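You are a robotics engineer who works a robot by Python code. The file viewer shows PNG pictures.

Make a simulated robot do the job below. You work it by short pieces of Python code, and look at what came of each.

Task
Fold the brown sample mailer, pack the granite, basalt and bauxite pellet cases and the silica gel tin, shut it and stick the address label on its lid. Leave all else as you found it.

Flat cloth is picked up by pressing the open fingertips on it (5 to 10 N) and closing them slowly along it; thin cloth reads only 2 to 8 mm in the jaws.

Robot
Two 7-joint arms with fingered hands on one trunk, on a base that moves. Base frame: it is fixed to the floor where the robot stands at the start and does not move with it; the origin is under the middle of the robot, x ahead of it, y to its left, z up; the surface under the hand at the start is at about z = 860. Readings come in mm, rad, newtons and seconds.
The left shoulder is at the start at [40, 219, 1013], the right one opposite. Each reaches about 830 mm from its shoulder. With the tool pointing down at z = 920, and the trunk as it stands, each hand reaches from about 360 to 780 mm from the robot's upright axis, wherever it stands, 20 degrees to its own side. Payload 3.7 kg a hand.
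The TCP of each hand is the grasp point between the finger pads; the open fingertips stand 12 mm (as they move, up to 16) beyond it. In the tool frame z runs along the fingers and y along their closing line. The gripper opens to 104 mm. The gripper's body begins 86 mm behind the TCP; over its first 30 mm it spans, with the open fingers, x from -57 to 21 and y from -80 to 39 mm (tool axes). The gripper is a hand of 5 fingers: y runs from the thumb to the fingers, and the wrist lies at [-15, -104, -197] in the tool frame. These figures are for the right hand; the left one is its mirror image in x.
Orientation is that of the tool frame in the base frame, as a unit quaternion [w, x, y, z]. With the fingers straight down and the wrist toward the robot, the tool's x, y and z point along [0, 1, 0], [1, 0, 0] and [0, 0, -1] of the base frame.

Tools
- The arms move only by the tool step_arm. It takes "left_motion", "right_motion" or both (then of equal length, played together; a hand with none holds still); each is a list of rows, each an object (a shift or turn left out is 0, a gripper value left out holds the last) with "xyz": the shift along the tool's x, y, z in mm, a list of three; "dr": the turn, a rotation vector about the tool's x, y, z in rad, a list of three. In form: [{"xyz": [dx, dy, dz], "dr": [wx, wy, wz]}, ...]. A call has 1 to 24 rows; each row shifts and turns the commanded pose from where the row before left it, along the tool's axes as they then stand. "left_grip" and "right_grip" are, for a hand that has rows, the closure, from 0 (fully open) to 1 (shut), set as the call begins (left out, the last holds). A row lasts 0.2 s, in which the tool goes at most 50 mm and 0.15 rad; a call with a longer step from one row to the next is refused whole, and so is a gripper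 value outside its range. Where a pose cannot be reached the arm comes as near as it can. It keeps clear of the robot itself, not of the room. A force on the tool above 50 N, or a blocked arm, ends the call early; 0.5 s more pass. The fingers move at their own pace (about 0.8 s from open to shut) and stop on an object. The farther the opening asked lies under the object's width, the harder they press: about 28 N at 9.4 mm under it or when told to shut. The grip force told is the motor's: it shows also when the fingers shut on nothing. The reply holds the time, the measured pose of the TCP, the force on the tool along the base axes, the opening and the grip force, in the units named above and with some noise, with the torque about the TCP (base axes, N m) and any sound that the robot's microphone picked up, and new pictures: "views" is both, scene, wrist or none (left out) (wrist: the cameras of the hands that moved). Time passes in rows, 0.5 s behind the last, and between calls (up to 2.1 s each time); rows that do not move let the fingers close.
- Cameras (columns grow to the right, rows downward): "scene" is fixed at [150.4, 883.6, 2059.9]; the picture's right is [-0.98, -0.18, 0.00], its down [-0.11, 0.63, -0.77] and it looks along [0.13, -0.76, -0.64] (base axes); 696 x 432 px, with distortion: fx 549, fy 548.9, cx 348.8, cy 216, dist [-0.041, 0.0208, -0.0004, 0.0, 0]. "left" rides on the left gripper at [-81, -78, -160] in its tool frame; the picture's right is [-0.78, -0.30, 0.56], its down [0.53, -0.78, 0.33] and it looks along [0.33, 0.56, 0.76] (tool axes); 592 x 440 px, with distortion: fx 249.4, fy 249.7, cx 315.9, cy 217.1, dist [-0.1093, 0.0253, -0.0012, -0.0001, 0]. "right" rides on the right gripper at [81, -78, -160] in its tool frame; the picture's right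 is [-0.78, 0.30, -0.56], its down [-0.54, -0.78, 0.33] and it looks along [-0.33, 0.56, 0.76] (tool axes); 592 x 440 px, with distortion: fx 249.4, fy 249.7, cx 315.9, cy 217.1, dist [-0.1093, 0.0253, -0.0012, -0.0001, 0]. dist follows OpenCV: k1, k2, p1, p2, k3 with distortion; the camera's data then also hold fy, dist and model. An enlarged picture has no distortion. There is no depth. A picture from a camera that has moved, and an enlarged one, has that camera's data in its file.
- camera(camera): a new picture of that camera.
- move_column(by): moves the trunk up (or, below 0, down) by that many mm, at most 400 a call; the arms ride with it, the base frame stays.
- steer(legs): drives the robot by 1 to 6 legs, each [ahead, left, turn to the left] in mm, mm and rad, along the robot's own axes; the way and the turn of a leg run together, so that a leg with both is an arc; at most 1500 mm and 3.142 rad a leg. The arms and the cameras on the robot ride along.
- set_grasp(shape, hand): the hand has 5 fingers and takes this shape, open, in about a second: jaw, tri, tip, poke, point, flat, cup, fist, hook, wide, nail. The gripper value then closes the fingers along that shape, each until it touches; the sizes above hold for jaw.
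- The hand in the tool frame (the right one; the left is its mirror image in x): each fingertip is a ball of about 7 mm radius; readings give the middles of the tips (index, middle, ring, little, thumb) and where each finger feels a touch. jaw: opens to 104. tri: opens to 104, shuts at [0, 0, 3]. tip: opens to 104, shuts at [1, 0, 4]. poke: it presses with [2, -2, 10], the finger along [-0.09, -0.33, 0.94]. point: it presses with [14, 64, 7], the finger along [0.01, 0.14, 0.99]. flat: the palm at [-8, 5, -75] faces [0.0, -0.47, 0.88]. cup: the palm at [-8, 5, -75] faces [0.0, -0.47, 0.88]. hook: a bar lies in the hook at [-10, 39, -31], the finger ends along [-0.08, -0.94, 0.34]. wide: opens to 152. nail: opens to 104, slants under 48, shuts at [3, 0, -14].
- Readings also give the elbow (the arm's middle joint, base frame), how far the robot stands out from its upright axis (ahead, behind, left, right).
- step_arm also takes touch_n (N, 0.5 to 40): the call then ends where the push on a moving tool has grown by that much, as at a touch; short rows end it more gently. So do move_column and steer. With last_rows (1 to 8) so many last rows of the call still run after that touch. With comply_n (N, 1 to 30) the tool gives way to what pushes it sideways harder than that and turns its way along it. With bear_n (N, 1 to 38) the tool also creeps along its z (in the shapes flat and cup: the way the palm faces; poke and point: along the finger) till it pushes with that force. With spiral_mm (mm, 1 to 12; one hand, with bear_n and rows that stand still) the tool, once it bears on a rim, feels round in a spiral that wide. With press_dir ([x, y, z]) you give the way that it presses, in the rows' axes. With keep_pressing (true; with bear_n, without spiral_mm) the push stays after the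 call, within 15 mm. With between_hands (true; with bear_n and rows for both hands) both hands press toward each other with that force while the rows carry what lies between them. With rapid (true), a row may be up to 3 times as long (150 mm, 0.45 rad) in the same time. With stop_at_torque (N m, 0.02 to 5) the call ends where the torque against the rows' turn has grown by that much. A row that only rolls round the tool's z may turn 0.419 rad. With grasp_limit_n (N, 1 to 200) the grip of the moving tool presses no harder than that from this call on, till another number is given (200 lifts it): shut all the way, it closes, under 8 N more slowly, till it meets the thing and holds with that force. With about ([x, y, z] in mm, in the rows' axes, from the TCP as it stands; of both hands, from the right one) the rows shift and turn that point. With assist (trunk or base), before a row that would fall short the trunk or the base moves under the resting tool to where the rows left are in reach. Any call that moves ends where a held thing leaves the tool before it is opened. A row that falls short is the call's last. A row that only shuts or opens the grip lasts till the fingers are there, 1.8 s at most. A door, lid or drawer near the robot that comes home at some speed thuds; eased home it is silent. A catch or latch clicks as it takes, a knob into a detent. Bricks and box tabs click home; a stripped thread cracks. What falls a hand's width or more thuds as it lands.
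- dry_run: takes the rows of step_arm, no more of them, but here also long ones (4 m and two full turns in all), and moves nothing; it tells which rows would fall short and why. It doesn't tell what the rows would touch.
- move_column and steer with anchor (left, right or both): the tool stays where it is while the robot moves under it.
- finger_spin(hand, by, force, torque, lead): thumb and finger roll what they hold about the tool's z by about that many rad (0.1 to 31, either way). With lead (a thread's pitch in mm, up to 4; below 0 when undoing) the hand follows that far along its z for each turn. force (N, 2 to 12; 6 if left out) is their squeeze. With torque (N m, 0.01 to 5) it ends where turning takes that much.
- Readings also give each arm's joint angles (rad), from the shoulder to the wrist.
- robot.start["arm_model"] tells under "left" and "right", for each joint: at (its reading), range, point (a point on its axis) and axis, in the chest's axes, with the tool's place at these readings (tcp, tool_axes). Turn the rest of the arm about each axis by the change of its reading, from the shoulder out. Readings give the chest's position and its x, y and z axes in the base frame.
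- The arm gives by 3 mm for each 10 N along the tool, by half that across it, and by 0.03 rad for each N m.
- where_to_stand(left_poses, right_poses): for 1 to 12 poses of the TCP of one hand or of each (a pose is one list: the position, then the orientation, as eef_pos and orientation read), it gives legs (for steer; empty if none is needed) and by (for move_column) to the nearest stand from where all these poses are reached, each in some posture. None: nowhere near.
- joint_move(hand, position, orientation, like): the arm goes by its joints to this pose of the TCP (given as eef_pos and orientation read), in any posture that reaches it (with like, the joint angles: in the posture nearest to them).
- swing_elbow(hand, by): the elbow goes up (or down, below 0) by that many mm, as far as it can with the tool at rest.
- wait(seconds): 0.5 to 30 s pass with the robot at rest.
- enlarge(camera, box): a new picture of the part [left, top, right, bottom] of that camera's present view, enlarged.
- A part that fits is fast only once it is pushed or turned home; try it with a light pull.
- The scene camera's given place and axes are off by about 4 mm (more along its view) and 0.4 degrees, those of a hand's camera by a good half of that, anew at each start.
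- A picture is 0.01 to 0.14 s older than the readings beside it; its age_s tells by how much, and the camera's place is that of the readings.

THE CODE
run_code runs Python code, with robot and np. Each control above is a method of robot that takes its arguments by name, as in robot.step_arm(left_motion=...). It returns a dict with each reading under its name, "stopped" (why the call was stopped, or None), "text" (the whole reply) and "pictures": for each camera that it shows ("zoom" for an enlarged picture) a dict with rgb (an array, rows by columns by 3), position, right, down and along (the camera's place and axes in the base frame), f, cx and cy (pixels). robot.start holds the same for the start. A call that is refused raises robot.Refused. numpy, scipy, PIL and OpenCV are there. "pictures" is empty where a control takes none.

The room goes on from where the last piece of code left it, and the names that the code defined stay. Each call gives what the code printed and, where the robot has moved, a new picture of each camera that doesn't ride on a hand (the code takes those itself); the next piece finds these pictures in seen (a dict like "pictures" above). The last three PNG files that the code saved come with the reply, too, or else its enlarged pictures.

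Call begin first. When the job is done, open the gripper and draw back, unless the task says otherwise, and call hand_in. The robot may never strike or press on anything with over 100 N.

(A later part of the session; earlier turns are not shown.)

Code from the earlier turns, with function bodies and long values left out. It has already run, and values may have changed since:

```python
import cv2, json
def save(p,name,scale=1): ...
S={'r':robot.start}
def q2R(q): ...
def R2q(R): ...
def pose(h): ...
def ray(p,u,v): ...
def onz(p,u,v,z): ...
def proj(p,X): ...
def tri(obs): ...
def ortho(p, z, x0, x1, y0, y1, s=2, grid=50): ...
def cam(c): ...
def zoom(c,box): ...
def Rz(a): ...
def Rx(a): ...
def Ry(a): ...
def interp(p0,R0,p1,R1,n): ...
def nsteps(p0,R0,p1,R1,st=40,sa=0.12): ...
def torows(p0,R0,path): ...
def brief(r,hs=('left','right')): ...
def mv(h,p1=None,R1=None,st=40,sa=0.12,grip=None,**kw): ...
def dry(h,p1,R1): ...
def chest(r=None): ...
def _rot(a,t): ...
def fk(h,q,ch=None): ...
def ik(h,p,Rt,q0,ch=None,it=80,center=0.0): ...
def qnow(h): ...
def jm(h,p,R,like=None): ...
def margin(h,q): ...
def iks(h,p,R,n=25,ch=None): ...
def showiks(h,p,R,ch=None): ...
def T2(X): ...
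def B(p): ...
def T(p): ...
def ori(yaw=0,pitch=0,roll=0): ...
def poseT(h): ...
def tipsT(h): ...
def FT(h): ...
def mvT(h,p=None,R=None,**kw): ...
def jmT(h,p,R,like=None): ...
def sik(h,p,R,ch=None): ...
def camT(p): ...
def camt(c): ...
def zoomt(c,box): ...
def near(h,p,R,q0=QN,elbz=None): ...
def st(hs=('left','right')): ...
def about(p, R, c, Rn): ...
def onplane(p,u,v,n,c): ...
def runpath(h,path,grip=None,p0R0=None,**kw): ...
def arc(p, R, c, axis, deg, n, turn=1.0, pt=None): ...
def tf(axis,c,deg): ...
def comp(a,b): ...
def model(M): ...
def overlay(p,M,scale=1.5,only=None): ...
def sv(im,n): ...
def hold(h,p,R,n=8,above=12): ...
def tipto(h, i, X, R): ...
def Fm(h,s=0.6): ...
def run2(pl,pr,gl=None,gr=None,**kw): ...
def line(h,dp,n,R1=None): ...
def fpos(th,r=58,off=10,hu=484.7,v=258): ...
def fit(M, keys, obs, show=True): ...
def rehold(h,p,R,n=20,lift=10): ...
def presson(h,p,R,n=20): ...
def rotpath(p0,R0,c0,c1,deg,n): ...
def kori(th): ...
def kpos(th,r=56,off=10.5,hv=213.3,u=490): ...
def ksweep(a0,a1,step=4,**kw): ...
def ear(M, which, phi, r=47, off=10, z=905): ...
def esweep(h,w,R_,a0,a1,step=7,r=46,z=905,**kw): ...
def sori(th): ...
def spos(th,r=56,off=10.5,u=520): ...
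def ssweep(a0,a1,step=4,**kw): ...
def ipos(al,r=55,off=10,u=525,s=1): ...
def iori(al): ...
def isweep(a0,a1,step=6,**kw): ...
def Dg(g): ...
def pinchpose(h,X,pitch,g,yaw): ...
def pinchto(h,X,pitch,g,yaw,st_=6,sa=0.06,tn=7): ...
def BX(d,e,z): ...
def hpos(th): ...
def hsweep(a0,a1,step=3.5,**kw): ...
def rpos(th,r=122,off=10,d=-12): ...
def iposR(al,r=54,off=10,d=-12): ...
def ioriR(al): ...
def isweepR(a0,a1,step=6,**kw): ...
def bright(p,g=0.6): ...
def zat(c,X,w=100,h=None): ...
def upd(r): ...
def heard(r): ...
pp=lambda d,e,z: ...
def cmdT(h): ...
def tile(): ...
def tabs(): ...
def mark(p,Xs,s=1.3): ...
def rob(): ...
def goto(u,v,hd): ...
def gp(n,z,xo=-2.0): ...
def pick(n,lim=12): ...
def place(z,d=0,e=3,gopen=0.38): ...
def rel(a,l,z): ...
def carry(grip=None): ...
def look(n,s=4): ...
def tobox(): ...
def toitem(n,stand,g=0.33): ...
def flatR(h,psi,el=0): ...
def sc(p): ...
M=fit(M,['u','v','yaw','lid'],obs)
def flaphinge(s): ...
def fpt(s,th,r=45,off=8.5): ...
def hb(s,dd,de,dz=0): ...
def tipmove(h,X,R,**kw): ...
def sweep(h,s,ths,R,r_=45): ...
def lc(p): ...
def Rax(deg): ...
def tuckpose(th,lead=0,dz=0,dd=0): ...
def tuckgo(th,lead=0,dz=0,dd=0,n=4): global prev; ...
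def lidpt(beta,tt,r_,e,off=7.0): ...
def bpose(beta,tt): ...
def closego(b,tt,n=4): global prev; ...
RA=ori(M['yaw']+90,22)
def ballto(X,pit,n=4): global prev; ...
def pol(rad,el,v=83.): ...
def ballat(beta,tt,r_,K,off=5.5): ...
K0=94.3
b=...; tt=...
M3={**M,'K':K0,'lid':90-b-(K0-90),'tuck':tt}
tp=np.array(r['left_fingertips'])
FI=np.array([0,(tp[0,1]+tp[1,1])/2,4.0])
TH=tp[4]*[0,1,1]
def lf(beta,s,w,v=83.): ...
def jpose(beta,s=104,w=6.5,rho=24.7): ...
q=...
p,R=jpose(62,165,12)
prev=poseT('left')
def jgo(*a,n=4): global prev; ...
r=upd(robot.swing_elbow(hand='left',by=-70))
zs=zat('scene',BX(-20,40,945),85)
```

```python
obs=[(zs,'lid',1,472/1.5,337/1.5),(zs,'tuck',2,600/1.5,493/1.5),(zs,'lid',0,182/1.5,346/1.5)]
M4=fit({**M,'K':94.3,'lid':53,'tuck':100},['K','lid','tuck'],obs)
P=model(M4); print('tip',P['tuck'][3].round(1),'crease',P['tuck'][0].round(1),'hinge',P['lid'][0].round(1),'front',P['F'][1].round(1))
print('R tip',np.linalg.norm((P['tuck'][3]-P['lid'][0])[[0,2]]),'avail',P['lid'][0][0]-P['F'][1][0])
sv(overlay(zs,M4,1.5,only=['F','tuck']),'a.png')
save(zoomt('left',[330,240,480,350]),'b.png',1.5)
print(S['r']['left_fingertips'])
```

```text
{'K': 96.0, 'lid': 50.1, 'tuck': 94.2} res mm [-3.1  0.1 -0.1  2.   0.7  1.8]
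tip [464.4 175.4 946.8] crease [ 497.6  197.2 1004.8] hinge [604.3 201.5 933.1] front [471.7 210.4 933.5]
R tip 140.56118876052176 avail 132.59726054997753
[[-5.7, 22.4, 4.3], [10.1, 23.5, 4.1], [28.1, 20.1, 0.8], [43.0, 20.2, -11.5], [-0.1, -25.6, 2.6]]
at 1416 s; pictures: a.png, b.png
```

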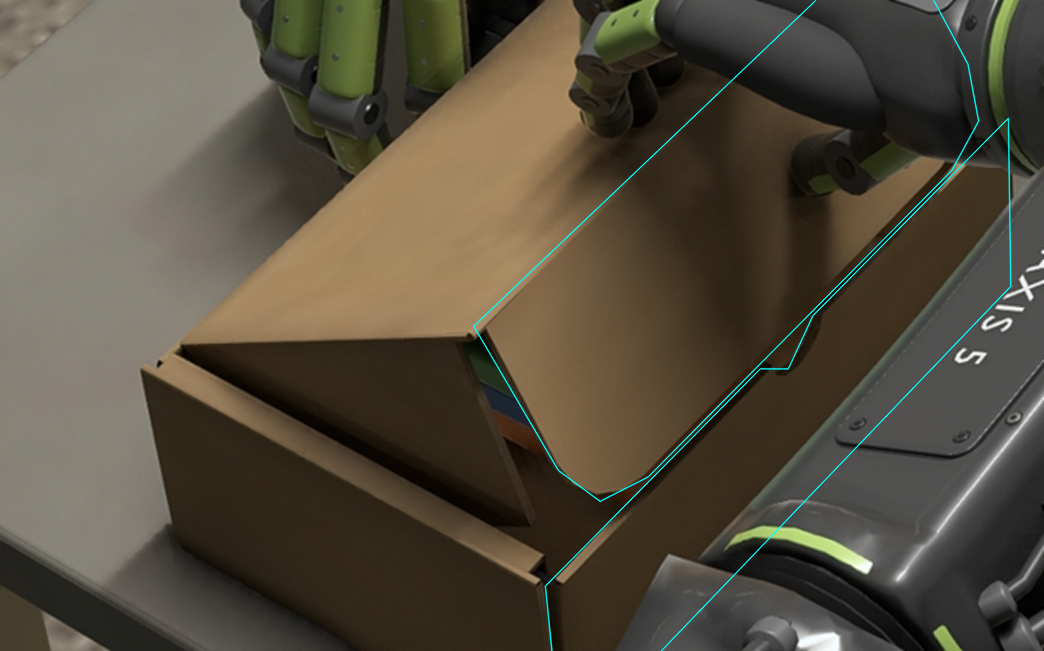

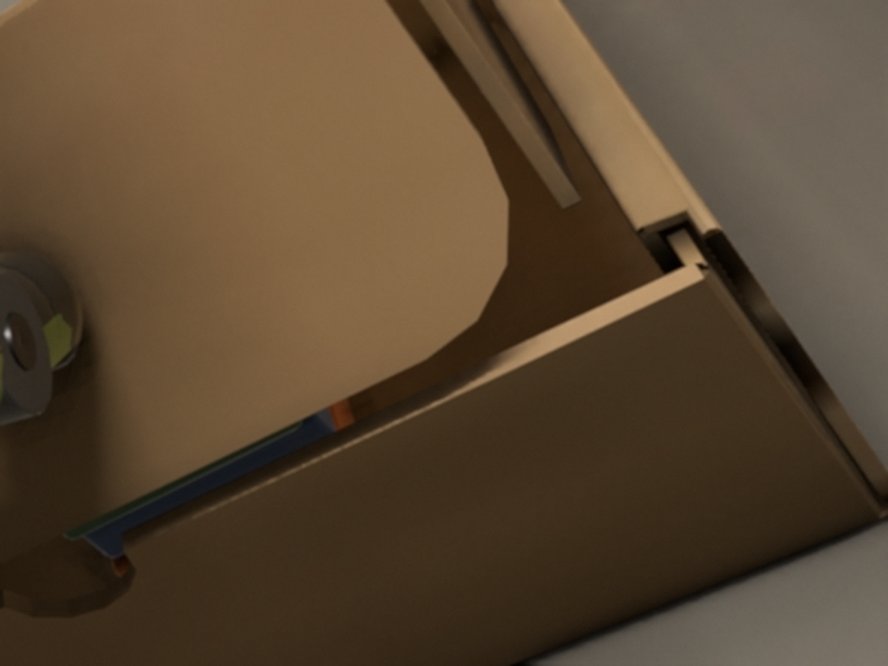

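```python
for a in ((36,102,6.5),(35.5,99,6.5)): F=jgo(*a)
zs=zat('scene',BX(-20,40,945),85)
sv(overlay(zs,{**M,'K':95,'lid':51.5,'tuck':102},1.5,only=['F','tuck']),'a.png')
save(zoomt('left',[330,240,480,350]),'b.png',1.5)
```

```text
(36, 102, 6.5) idx [524.  997.1] th [481.2 975.3] F [-2.5 -0.1  2.3] R [ 1.1 -0.5  1.4] [2, 4] [0] None
(35.5, 99, 6.5) idx [525.3 994.8] th [482.7 972.6] F [-3.  -0.2  2.2] R [2.6 0.1 0.3] [2, 4] [0] None
at 1419 s; pictures: scene, a.png, b.png
```

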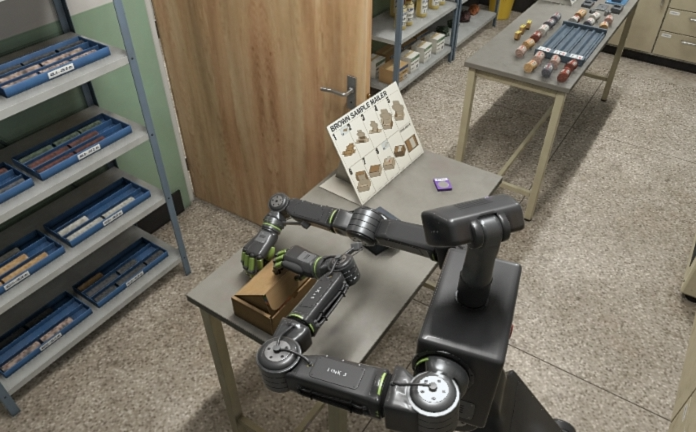

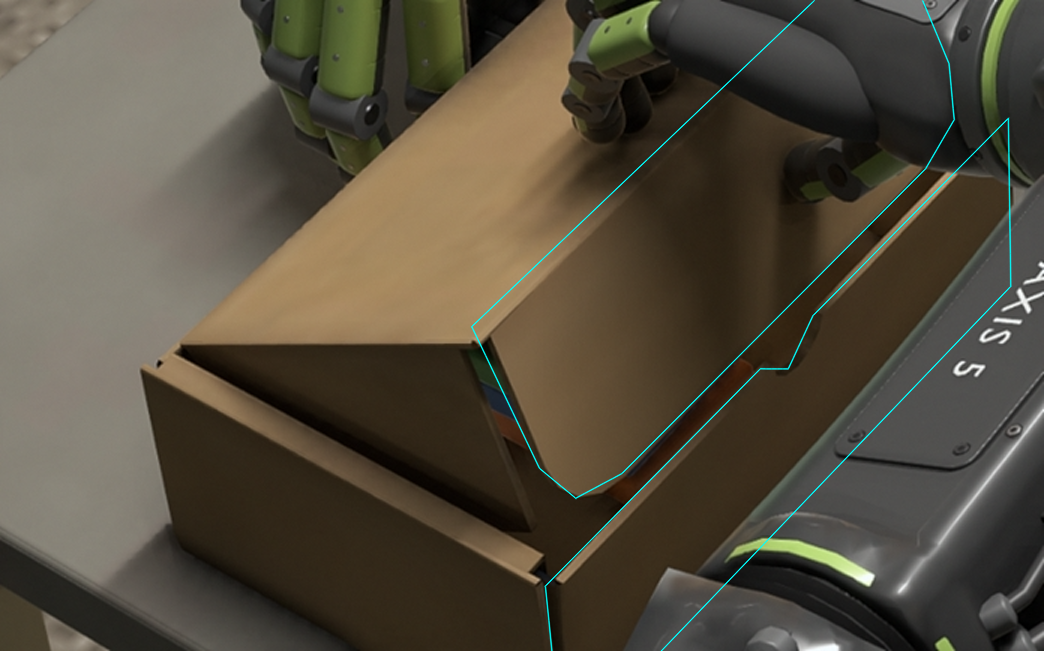

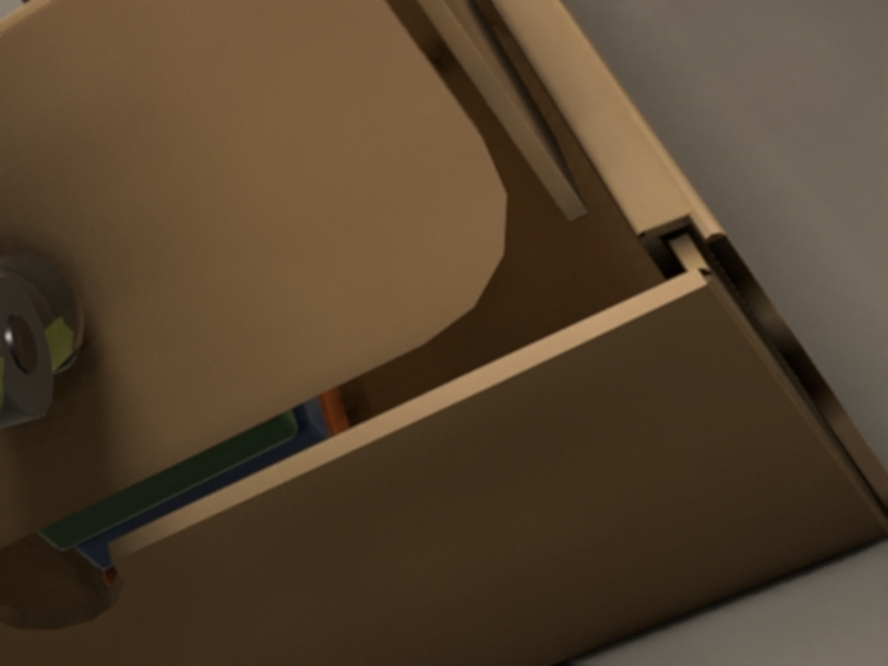

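```python
for a in ((32.5,99,6.5),(29.5,99,6.5)):
    F=jgo(*a)
    if np.linalg.norm(F)>7: break
zs=zat('scene',BX(-20,40,945),85); save(zs,'a.png',1.5)
save(zoomt('left',[330,240,480,350]),'b.png',1.5)
```

```text
(32.5, 99, 6.5) idx [521.6 990.2] th [480.2 965.9] F [-2.4 -0.2  1.9] R [ 2.  -1.2  0.6] [2, 4] [0] None
(29.5, 99, 6.5) idx [519.8 987.4] th [479.8 960.8] F [-2.4  0.3  1.4] R [ 1.8 -0.4  0.6] [2, 4] [0] None
at 1423 s; pictures: scene, a.png, b.png
```

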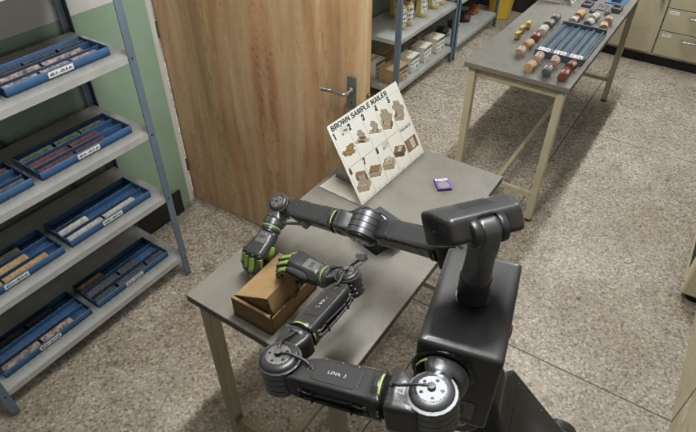

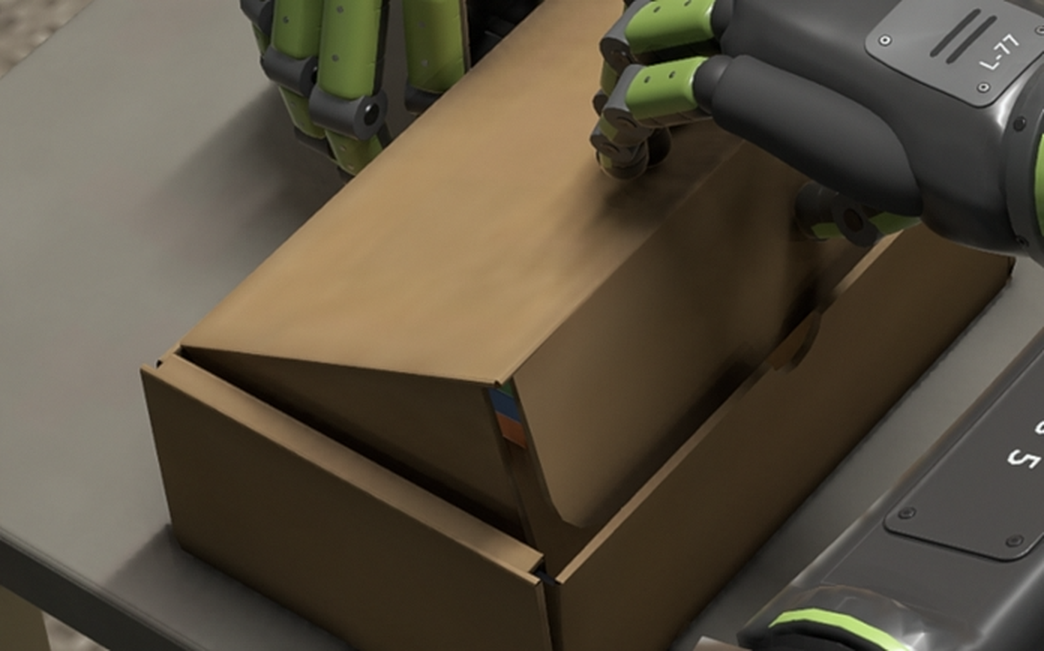

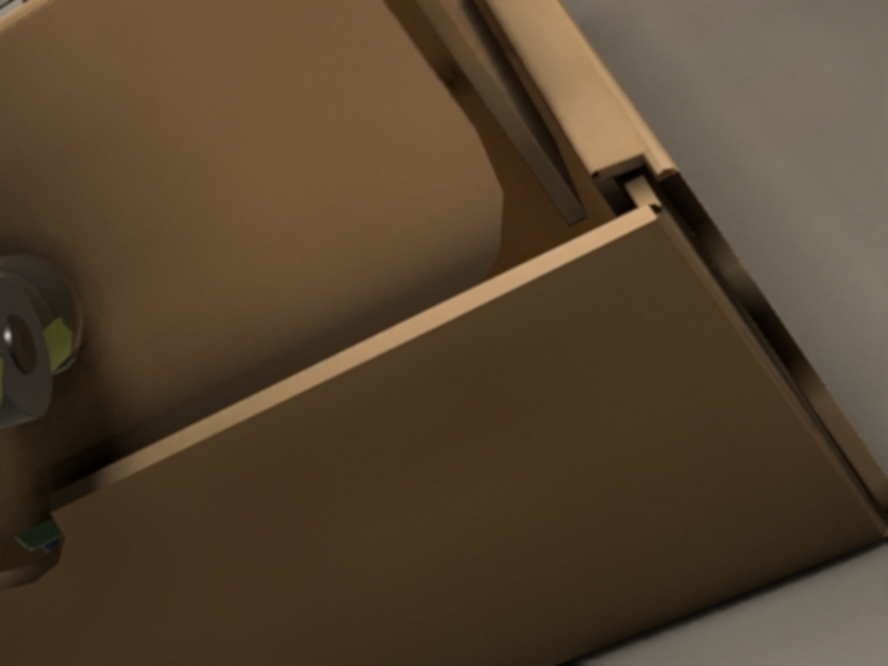

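```python
for a in ((26,100,6.5),(22,102,6.5,42),(17,104,6.5,60),(11,106,6.5,76),(5,108,6.5,88),(1,108,6.5,94)):
    F=jgo(*a)
    if np.linalg.norm(F)>9: break
zs=zat('scene',BX(-10,10,930),100); save(zs,'a.png',1.5); save(camt('left'),'b.png',1.6); save(camt('right'),'c.png',1.4)
```

```text
(26, 100, 6.5) idx [516.5 981.6] th [478.2 952.6] F [-1.4  0.1  0.7] R [ 1.   0.3 -0.1] [2, 4] [] None
(22, 102, 6.5, 42) idx [516.7 980.7] th [471.8 955.6] F [ 0.2 -0.  -0.2] R [-0.6 -0.1 -0.3] [] [] stopped in row 4 (left hand): the held thing left the tool; the commanded pose is now the measured one
(17, 104, 6.5, 60) idx [510.  971.5] th [461.6 957.5] F [ 1.1 -0.1  1.6] R [-0.1 -0.  -0.3] [1] [] None
(11, 106, 6.5, 76) idx [506.3 963.4] th [456.2 957.9] F [ 0.1 -0.   0.5] R [0.7 0.2 0. ] [] [] None
(5, 108, 6.5, 88) idx [502.9 950.4] th [451.1 951.6] F [-0.1  0.1  0.2] R [-0.4  0.5 -0.8] [] [] None
(1, 108, 6.5, 94) idx [502.7 944. ] th [452.1 945.7] F [-0.1  0.1  0.1] R [ 0.4  0.1 -0.6] [] [] None
at 1433 s; pictures: scene, a.png, b.png, c.png
```

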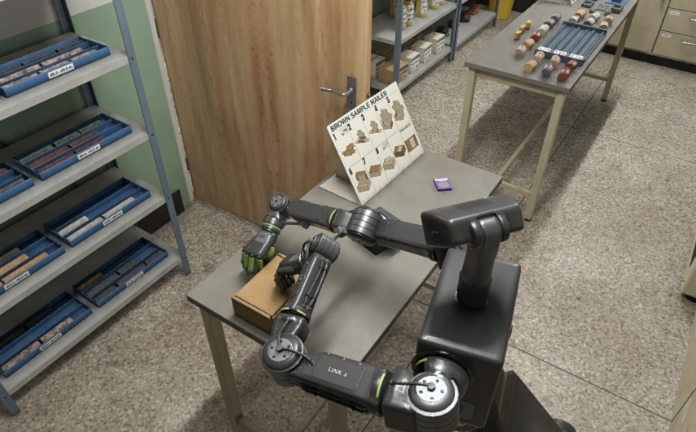

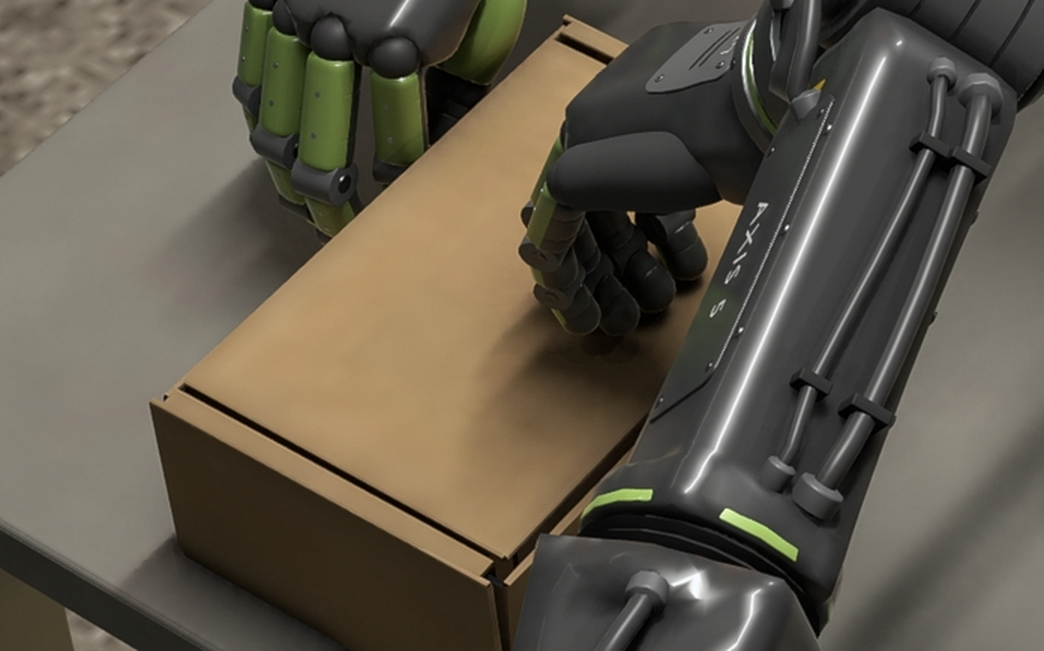

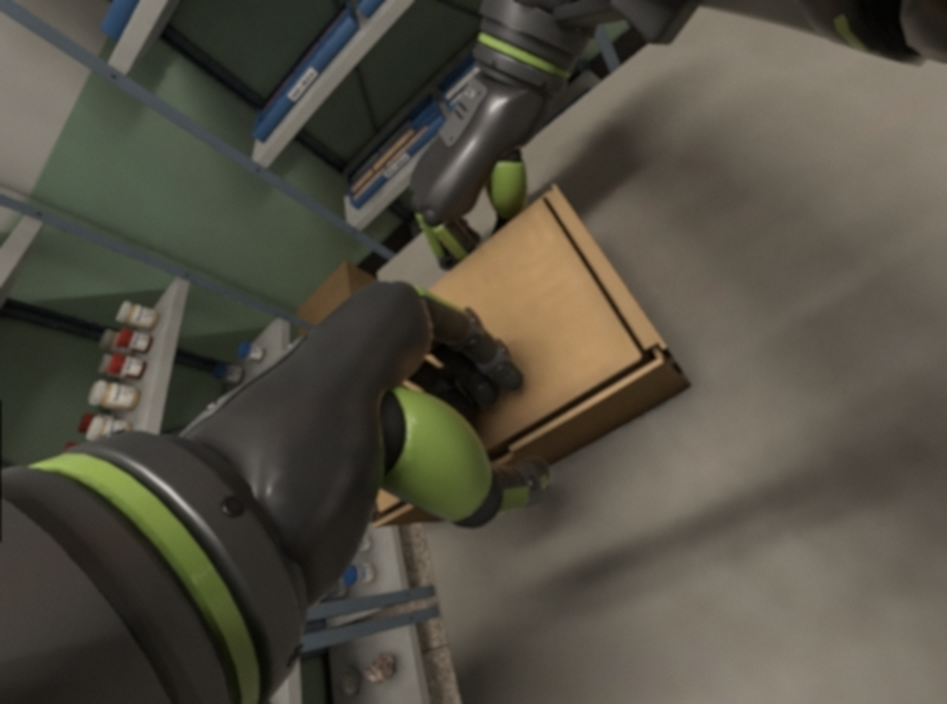

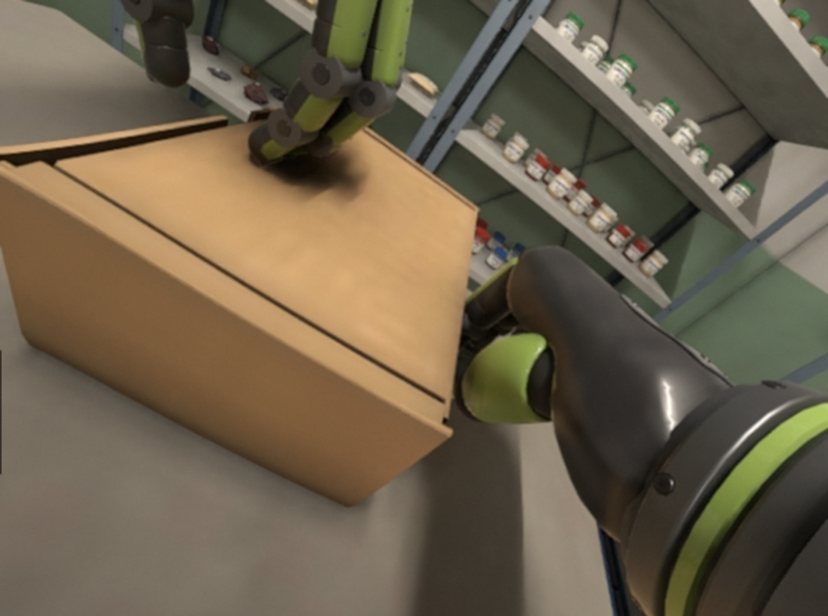

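```python
r=mvT('left',[470,95,1020],ori(-10,5),st=12,sa=0.08)
r=mvT('right',BX(90,-60,900),RA,st=6,sa=0.05,touch_n=3)
r=mvT('right',BX(92,-170,930),RA,st=12,touch_n=3)
r=mvT('right',[560,-130,1010],ori(80,10),st=20); st('right')
r=mvT('left',[400,330,1050],ori(-45,10),st=25,sa=0.1); st('left')
r=upd(robot.wait(seconds=5))
M={**M,'K':95,'lid':85,'tuck':88}
zs=zat('scene',BX(0,0,915),100); sv(overlay(zs,M,1.5,only=['F','lid','base']),'a.png')
zr=zat('right',BX(0,-60,915),190); save(zr,'b.png',1.6); zl=zat('left',BX(0,0,915),260); save(zl,'c.png',1.6)
```

```text
right jaw p [ 558.6 -130.9 1009.1] z [ 0.03  0.17 -0.98] y [0.18 0.97 0.18] F [ 0.5 -0.6 -0.5] gap 0.0 gf 28.3 idx [ 551.6 -130.5 1007.3] th [ 559.8 -122.8 1013.8] qm 0.28 elb [ 292. -298. 1037.]
left jaw p [ 401.1  330.5 1047.9] z [ 0.12 -0.13 -0.98] y [ 0.69 -0.7   0.17] F [ 0.7  0.5 -0.5] gap 36.2 gf 0.1 idx [ 414.9  308.7 1048.6] th [ 383.6  348.1 1040.9] qm 0.56 elb [ 104.  604. 1095.]
at 1452 s; pictures: scene, a.png, b.png, c.png
```

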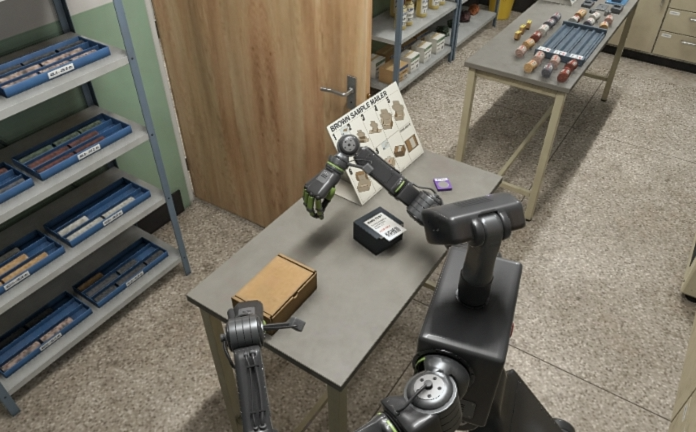

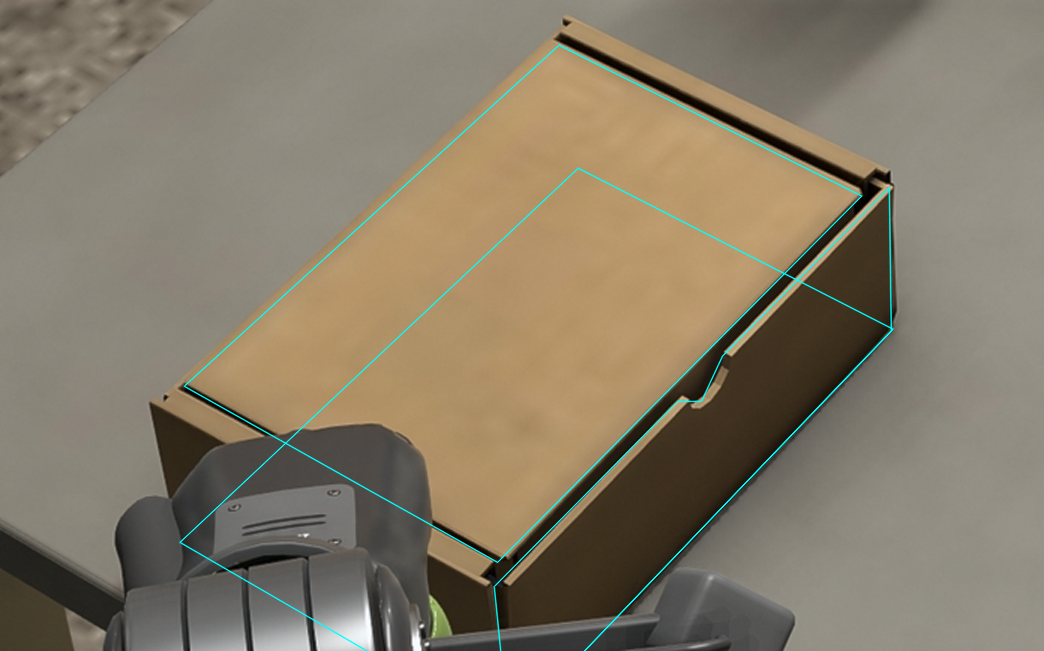

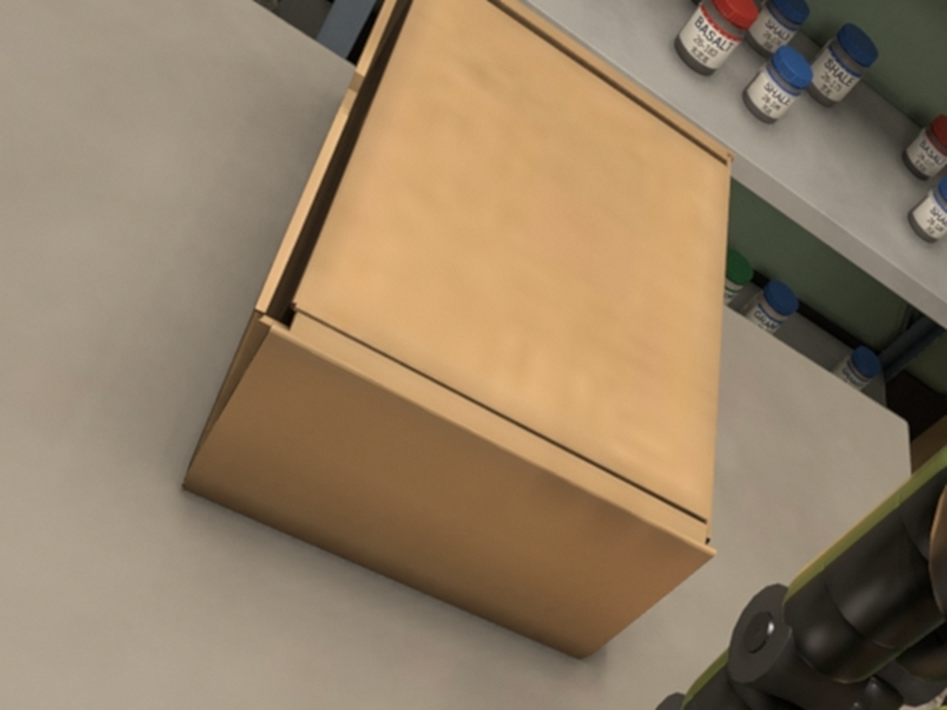

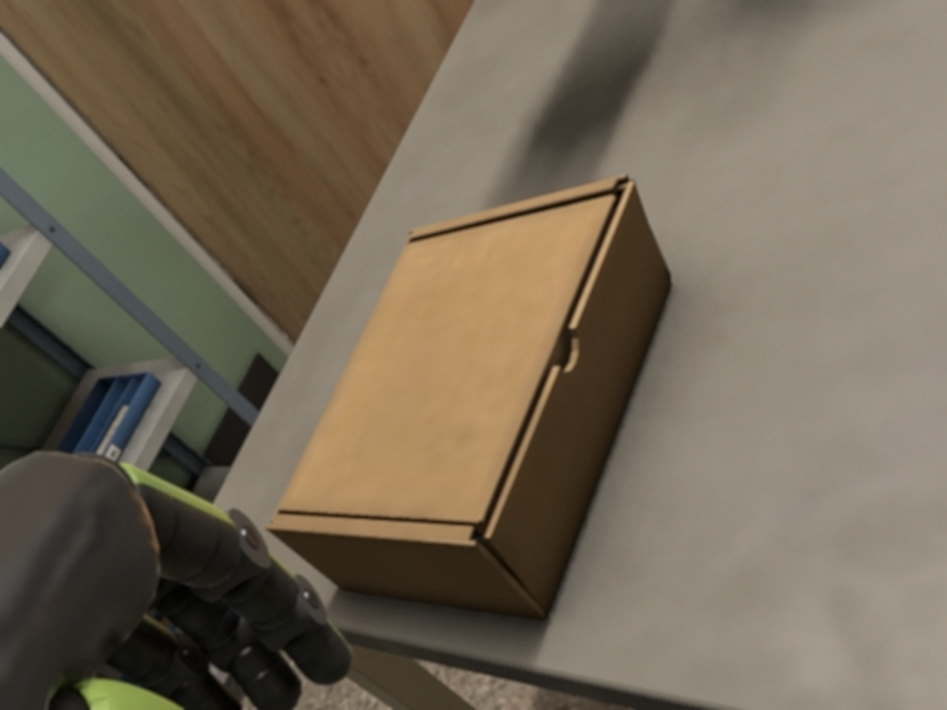

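```python
r=mvT('right',[470,-130,1030],ori(40,10),st=25,sa=0.1)
r=goto(-110,-40,0); st('right'); st('left')
zs=zat('scene',[415,-272,925],60); save(zs,'a.png',1.5)
sv(ortho(zs,935,320,530,-370,-190,4,20),'b.png'); save(camt('right'),'c.png',1.5)
```

```text
robot [-109.6  -44.8   -0.1] None
right jaw p [ 321.8 -377.4 1029.3] z [ 0.16  0.08 -0.98] y [0.88 0.45 0.18] F [-0.1 -1.   0.4] gap 0.0 gf 27.9 idx [ 317.8 -371.5 1027.5] th [ 328.9 -373.4 1034. ] qm 0.43 elb [ -14. -561. 1042.]
left jaw p [ 358.5   85.8 1048.7] z [ 0.09 -0.15 -0.98] y [ 0.51 -0.84  0.17] F [0.3 0.3 0.1] gap 36.2 gf 0.0 idx [ 366.9   61.3 1049.4] th [ 345.5  106.8 1041.7] qm 0.58 elb [ 136.  419. 1095.]
at 1457 s; pictures: scene, a.png, b.png, c.png
```

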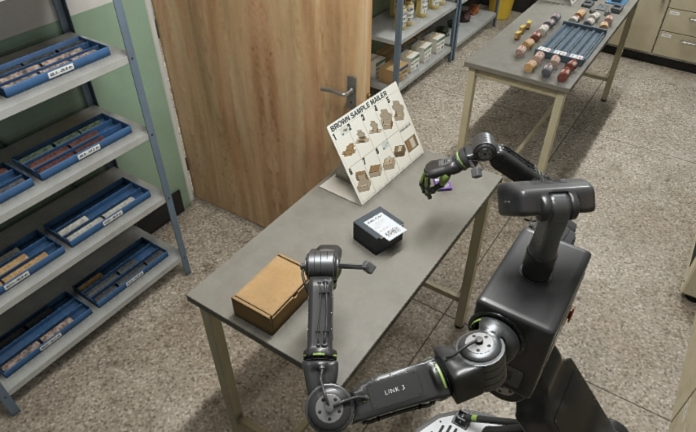

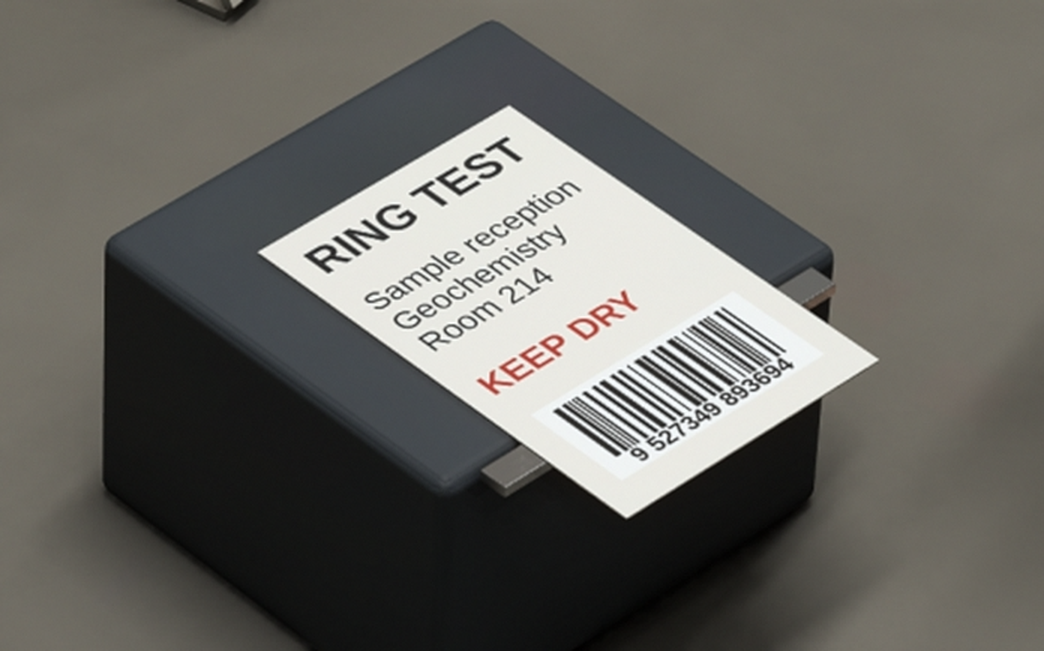

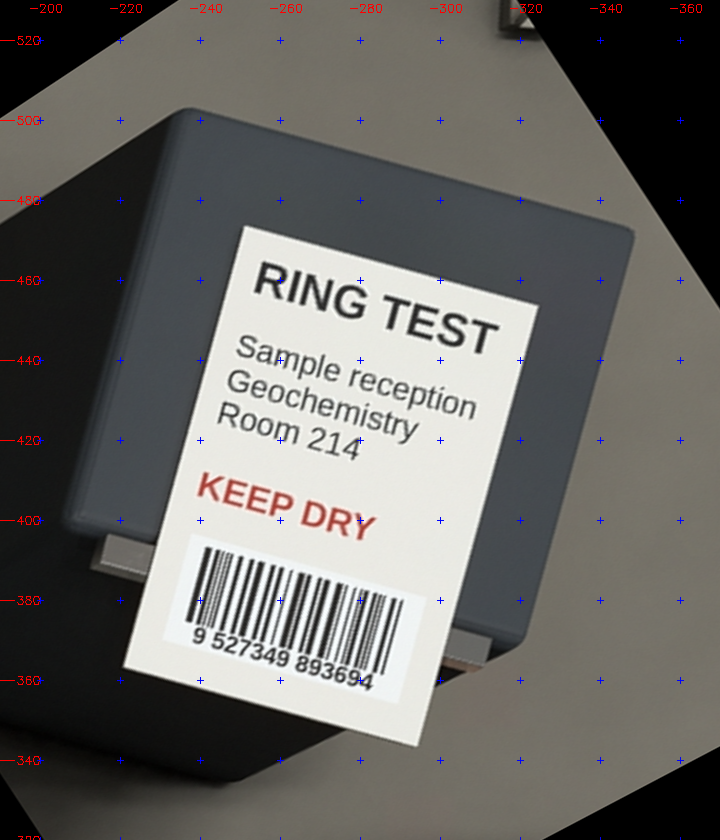

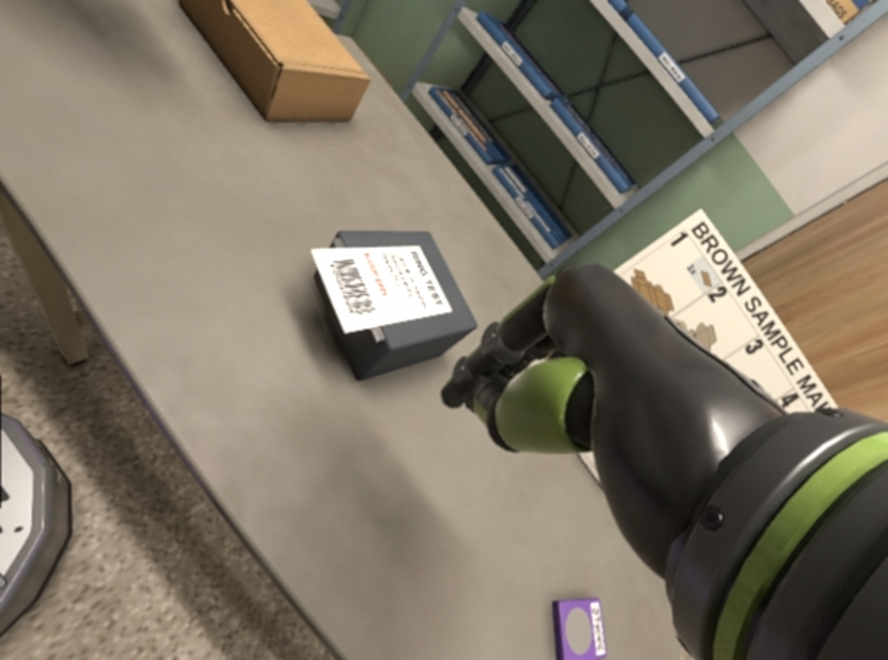

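```python
zr=zoomt('right',[195,145,325,240])
def corners(p,thr=170):
    g=p['rgb'].min(2); m=(g>thr).astype(np.uint8)
    m=cv2.morphologyEx(m,cv2.MORPH_CLOSE,np.ones((5,5),np.uint8))
    cs,_=cv2.findContours(m,cv2.RETR_EXTERNAL,cv2.CHAIN_APPROX_NONE); c=max(cs,key=cv2.contourArea)
    h=cv2.convexHull(c); 
    for e in (3,5,8,12,20):
        a=cv2.approxPolyDP(h,e,True)[:,0].astype(float)
        if len(a)==4: break
    pts=c[:,0].astype(float); L=[]
    for i in range(4):
        A,Bb=a[i],a[(i+1)%4]; d=(Bb-A)/np.linalg.norm(Bb-A); n=np.array([-d[1],d[0]]); s=(pts-A)@d; w=(pts-A)@n
        k=(abs(w)<3)&(s>5)&(s<np.linalg.norm(Bb-A)-5); vx,vy,x0,y0=cv2.fitLine(pts[k].astype(np.float32),cv2.DIST_HUBER,0,.01,.01).ravel(); L.append((np.array([x0,y0]),np.array([vx,vy])))
    out=[]
    for i in range(4):
        (p1,d1),(p2,d2)=L[i-1],L[i]; t=np.linalg.solve(np.array([d1,-d2]).T,p2-p1); out.append(p1+t[0]*d1)
    return np.array(out)
cs_=corners(zs); cr=corners(zr)
ws=np.array([onz(zs,*c,935) for c in cs_]); wr=np.array([onz(zr,*c,935) for c in cr])
print(ws.round(1)); print(wr.round(1))
for z in (928,931,934,937):
    w=np.array([onz(zr,*c,z) for c in cr]); print(z,[round(float(np.linalg.norm(w[i]-w[i-1])),1) for i in range(4)],w.mean(0).round(1), np.array([onz(zs,*c,z) for c in cs_]).mean(0).round(1))
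save(zr,'a.png',1.5)
```

```text
[[ 473.3 -251.1  935. ]
 [ 453.3 -324.   935. ]
 [ 343.5 -293.8  935. ]
 [ 363.5 -220.9  935. ]]
[[ 474.  -252.9  935. ]
 [ 454.8 -325.3  935. ]
 [ 345.8 -296.3  935. ]
 [ 365.2 -223.8  935. ]]
928 [116.0, 77.1, 116.1, 77.2] [ 416.4 -272.3  928. ] [ 412.3 -279.6  928. ]
931 [114.6, 76.1, 114.7, 76.3] [ 413.6 -273.3  931. ] [ 410.6 -276.5  931. ]
934 [113.2, 75.2, 113.2, 75.3] [ 410.9 -274.3  934. ] [ 409.  -273.5  934. ]
937 [111.7, 74.2, 111.8, 74.4] [ 408.1 -275.3  937. ] [ 407.3 -270.4  937. ]
at 1457 s; pictures: a.png
```

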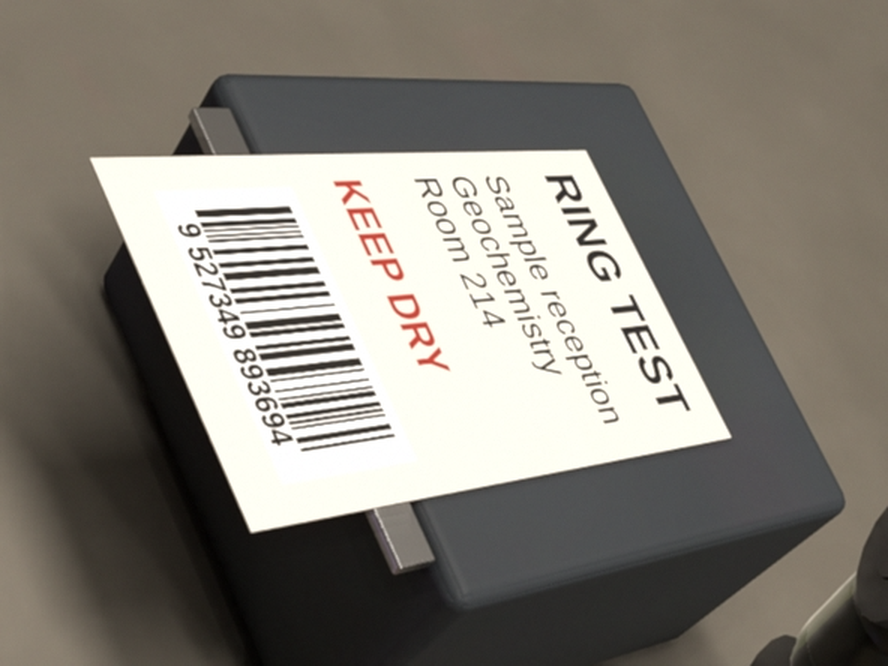

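```python
LY=-15.2; LC=np.array([411.5,-274.3,932.]); lf_=Rz(LY)@np.array([1.,0,0]); PP=LC-lf_*(57-10.5); print(PP)
r=goto(-200,-40,0)
r=upd(robot.set_grasp(shape='tri',hand='right'))
r=upd(robot.step_arm(right_motion=[{}]*6,right_grip=0.70)); print(r['right_fingertips'],r['right_finger_gap']); st('right')
RLb=ori(LY,71); PT=np.array([-0.5,0,3.3])
q=qnow('right'); print(q)
for X,R in (([330,-300,1020],ori(5,30)),([310,-260,990],ori(-10,55)),(PP-50*lf_+[0,0,15],RLb),(PP,RLb),(PP-40*lf_+[0,0,40],RLb)):
    q=near('right',np.array(X)-R@PT,R,q)
sik('right',PP-RLb@PT,RLb);
```

```text
[ 366.627 -262.108  932.   ]
robot [-197.   -34.9   -0.2] None
[[9.8, 23.0, 3.8], [-9.0, 23.0, 3.6], [-24.7, -6.7, -55.0], [-36.6, -7.9, -62.3], [-0.4, -24.0, 3.6]] 31.1
right tri p [ 230.2 -373.7 1028.9] z [ 0.16  0.08 -0.98] y [0.88 0.45 0.18] F [0.6 0.4 0.3] gap 31.1 gf 0.0 idx [ 246.6 -354.4 1029.2] th [ 209.9 -384.5 1021.1] qm 0.43 elb [-105. -556. 1040.]
  >> left_mean force: [-0.11, 0.11, 0.0] | right_mean force: [-0.13, 0.11, -0.05]
[ 0.37   1.229  0.131  2.087  1.47  -1.349  0.061]
right [ 0.591  0.915 -0.309  2.215  0.571 -1.244  0.653] err 0.0 0.000 m 0.30 elb [ -33. -503.  979.]
right [ 0.218  0.597 -0.471  2.357 -0.555 -1.134  0.965] err 0.0 0.000 m 0.16 elb [ -84. -427.  876.]
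right [ 0.044  0.417 -0.518  2.087 -1.322 -0.889  1.416] err 0.0 0.000 m 0.43 elb [-128. -375.  840.]
right [ 0.153  0.405 -0.5    1.903 -1.33  -0.828  1.52 ] err 0.0 0.000 m 0.61 elb [ -97. -372.  844.]
right [ 0.095  0.409 -0.491  2.12  -1.216 -0.881  1.308] err 0.1 0.000 m 0.39 elb [-113. -373.  842.]
[ 0.576  0.746 -1.134  1.903 -1.088 -1.322  1.73 ] m 0.61 elb [ -18. -458.  932.] wr [ 147. -218.  898.]
[ 0.155  0.408 -0.504  1.903 -1.328 -0.832  1.521] m 0.61 elb [ -96. -373.  845.] wr [ 147. -218.  899.]
[ 0.402  0.663 -0.897  1.904  1.971  1.17  -1.488] m 0.61 elb [ -46. -439.  900.] wr [ 147. -218.  899.]
[ 0.045  0.134 -0.238  1.903 -1.463 -0.52   1.433] m 0.54 elb [-125. -294.  820.] wr [ 147. -218.  898.]
[ 0.015 -0.279  0.094  1.904  1.187  0.076 -1.503] m 0.12 elb [-134. -170.  828.] wr [ 147. -218.  899.]
at 1462 s; pictures: scene
```

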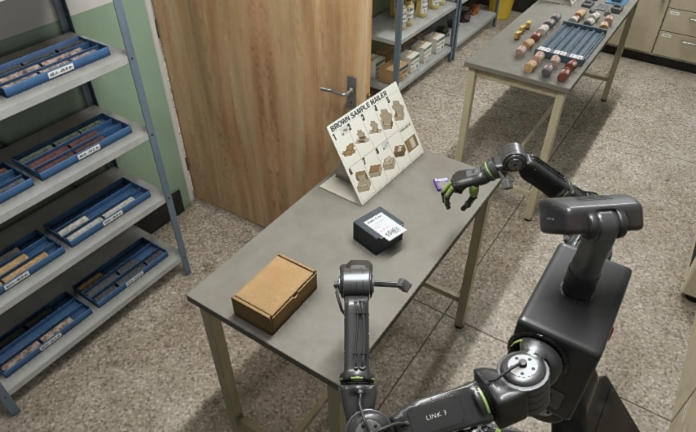

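```python
r=upd(robot.move_column(by=70)); st('right')
for X,R in (([330,-300,1040],ori(5,30)),([310,-260,1000],ori(-10,55)),(PP-50*lf_+[0,0,20],RLb)):
    r=mvT('right',np.array(X)-R@PT,R,st=20,sa=0.1,touch_n=6); st('right')
    if r['stopped']: break
r=mvT('right',PP-35*lf_+[0,0,1]-RLb@PT,RLb,st=5,touch_n=3); st('right')
r=mvT('left',[390,-60,1010],ori(-80,15),st=25,sa=0.1); st('left')
pr=camt('right'); pl=camt('left')
def labpts(C=LC,yaw=LY): return np.array([C+Rz(yaw)@np.array([a*57,b*38,0.]) for a,b in ((1,1),(1,-1),(-1,-1),(-1,1))])
def drawp(p,Q,s):
    im=cv2.resize(p['rgb'],None,fx=s,fy=s,interpolation=cv2.INTER_CUBIC); uv=(proj(p,Q)+.5)*s-.5
    cv2.polylines(im,[(uv*8).astype(np.int32)],True,(0,255,255),1,cv2.LINE_AA,3); return im
zr=zat('right',PP,200); sv(drawp(zr,labpts(),1.6),'a.png'); sv(drawp(pl,labpts(),1.7),'b.png')
```

```text
right tri p [ 231.  -373.2 1099.9] z [ 0.16  0.08 -0.98] y [0.88 0.45 0.18] F [-0.2 -0.4  0. ] gap 31.1 gf 0.1 idx [ 247.3 -353.9 1100.2] th [ 210.7 -384.  1092.1] qm 0.42 elb [-106. -559. 1110.]
right tri p [ 329.  -300.5 1043.3] z [ 0.5   0.04 -0.87] y [0.86 0.08 0.5 ] F [-0.8 -0.   0.9] gap 31.1 gf 0.0 idx [ 349.9 -288.8 1051.5] th [ 310.1 -302.6 1028.2] qm 0.30 elb [ -57. -483. 1004.]
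right tri p [ 306.7 -259.1 1002.6] z [ 0.81 -0.14 -0.57] y [ 0.56 -0.1   0.82] F [0.2 0.4 0.2] gap 31.1 gf 0.0 idx [ 324.4 -252.3 1019.3] th [ 296.  -257.7  980.9] qm 0.26 elb [-145. -359.  898.]
right tri p [ 315.9 -246.5  952.3] z [ 0.91 -0.25 -0.33] y [ 0.31 -0.09  0.95] F [-0.1 -0.1 -0.1] gap 31.1 gf 0.1 idx [ 329.2 -239.9  972.8] th [ 311.6 -245.7  928.4] qm 0.60 elb [-172. -315.  886.]
right tri p [ 329.3 -251.4  933.7] z [ 0.91 -0.25 -0.33] y [ 0.32 -0.09  0.94] F [ 0.4 -0.1  0. ] gap 31.1 gf 0.1 idx [ 342.6 -244.9  954.2] th [ 324.9 -250.6  909.8] qm 0.63 elb [-161. -323.  889.]
left jaw p [ 389.4  -60.6 1011.2] z [ 0.04 -0.25 -0.97] y [ 0.17 -0.95  0.25] F [ 0.7 -0.8 -0.7] gap 36.2 gf 0.1 idx [ 388.3  -86.3 1013.9] th [ 385.   -36.9 1002.2] qm 0.69 elb [ 139.  256. 1114.]
at 1479 s; pictures: scene, a.png, b.png
```

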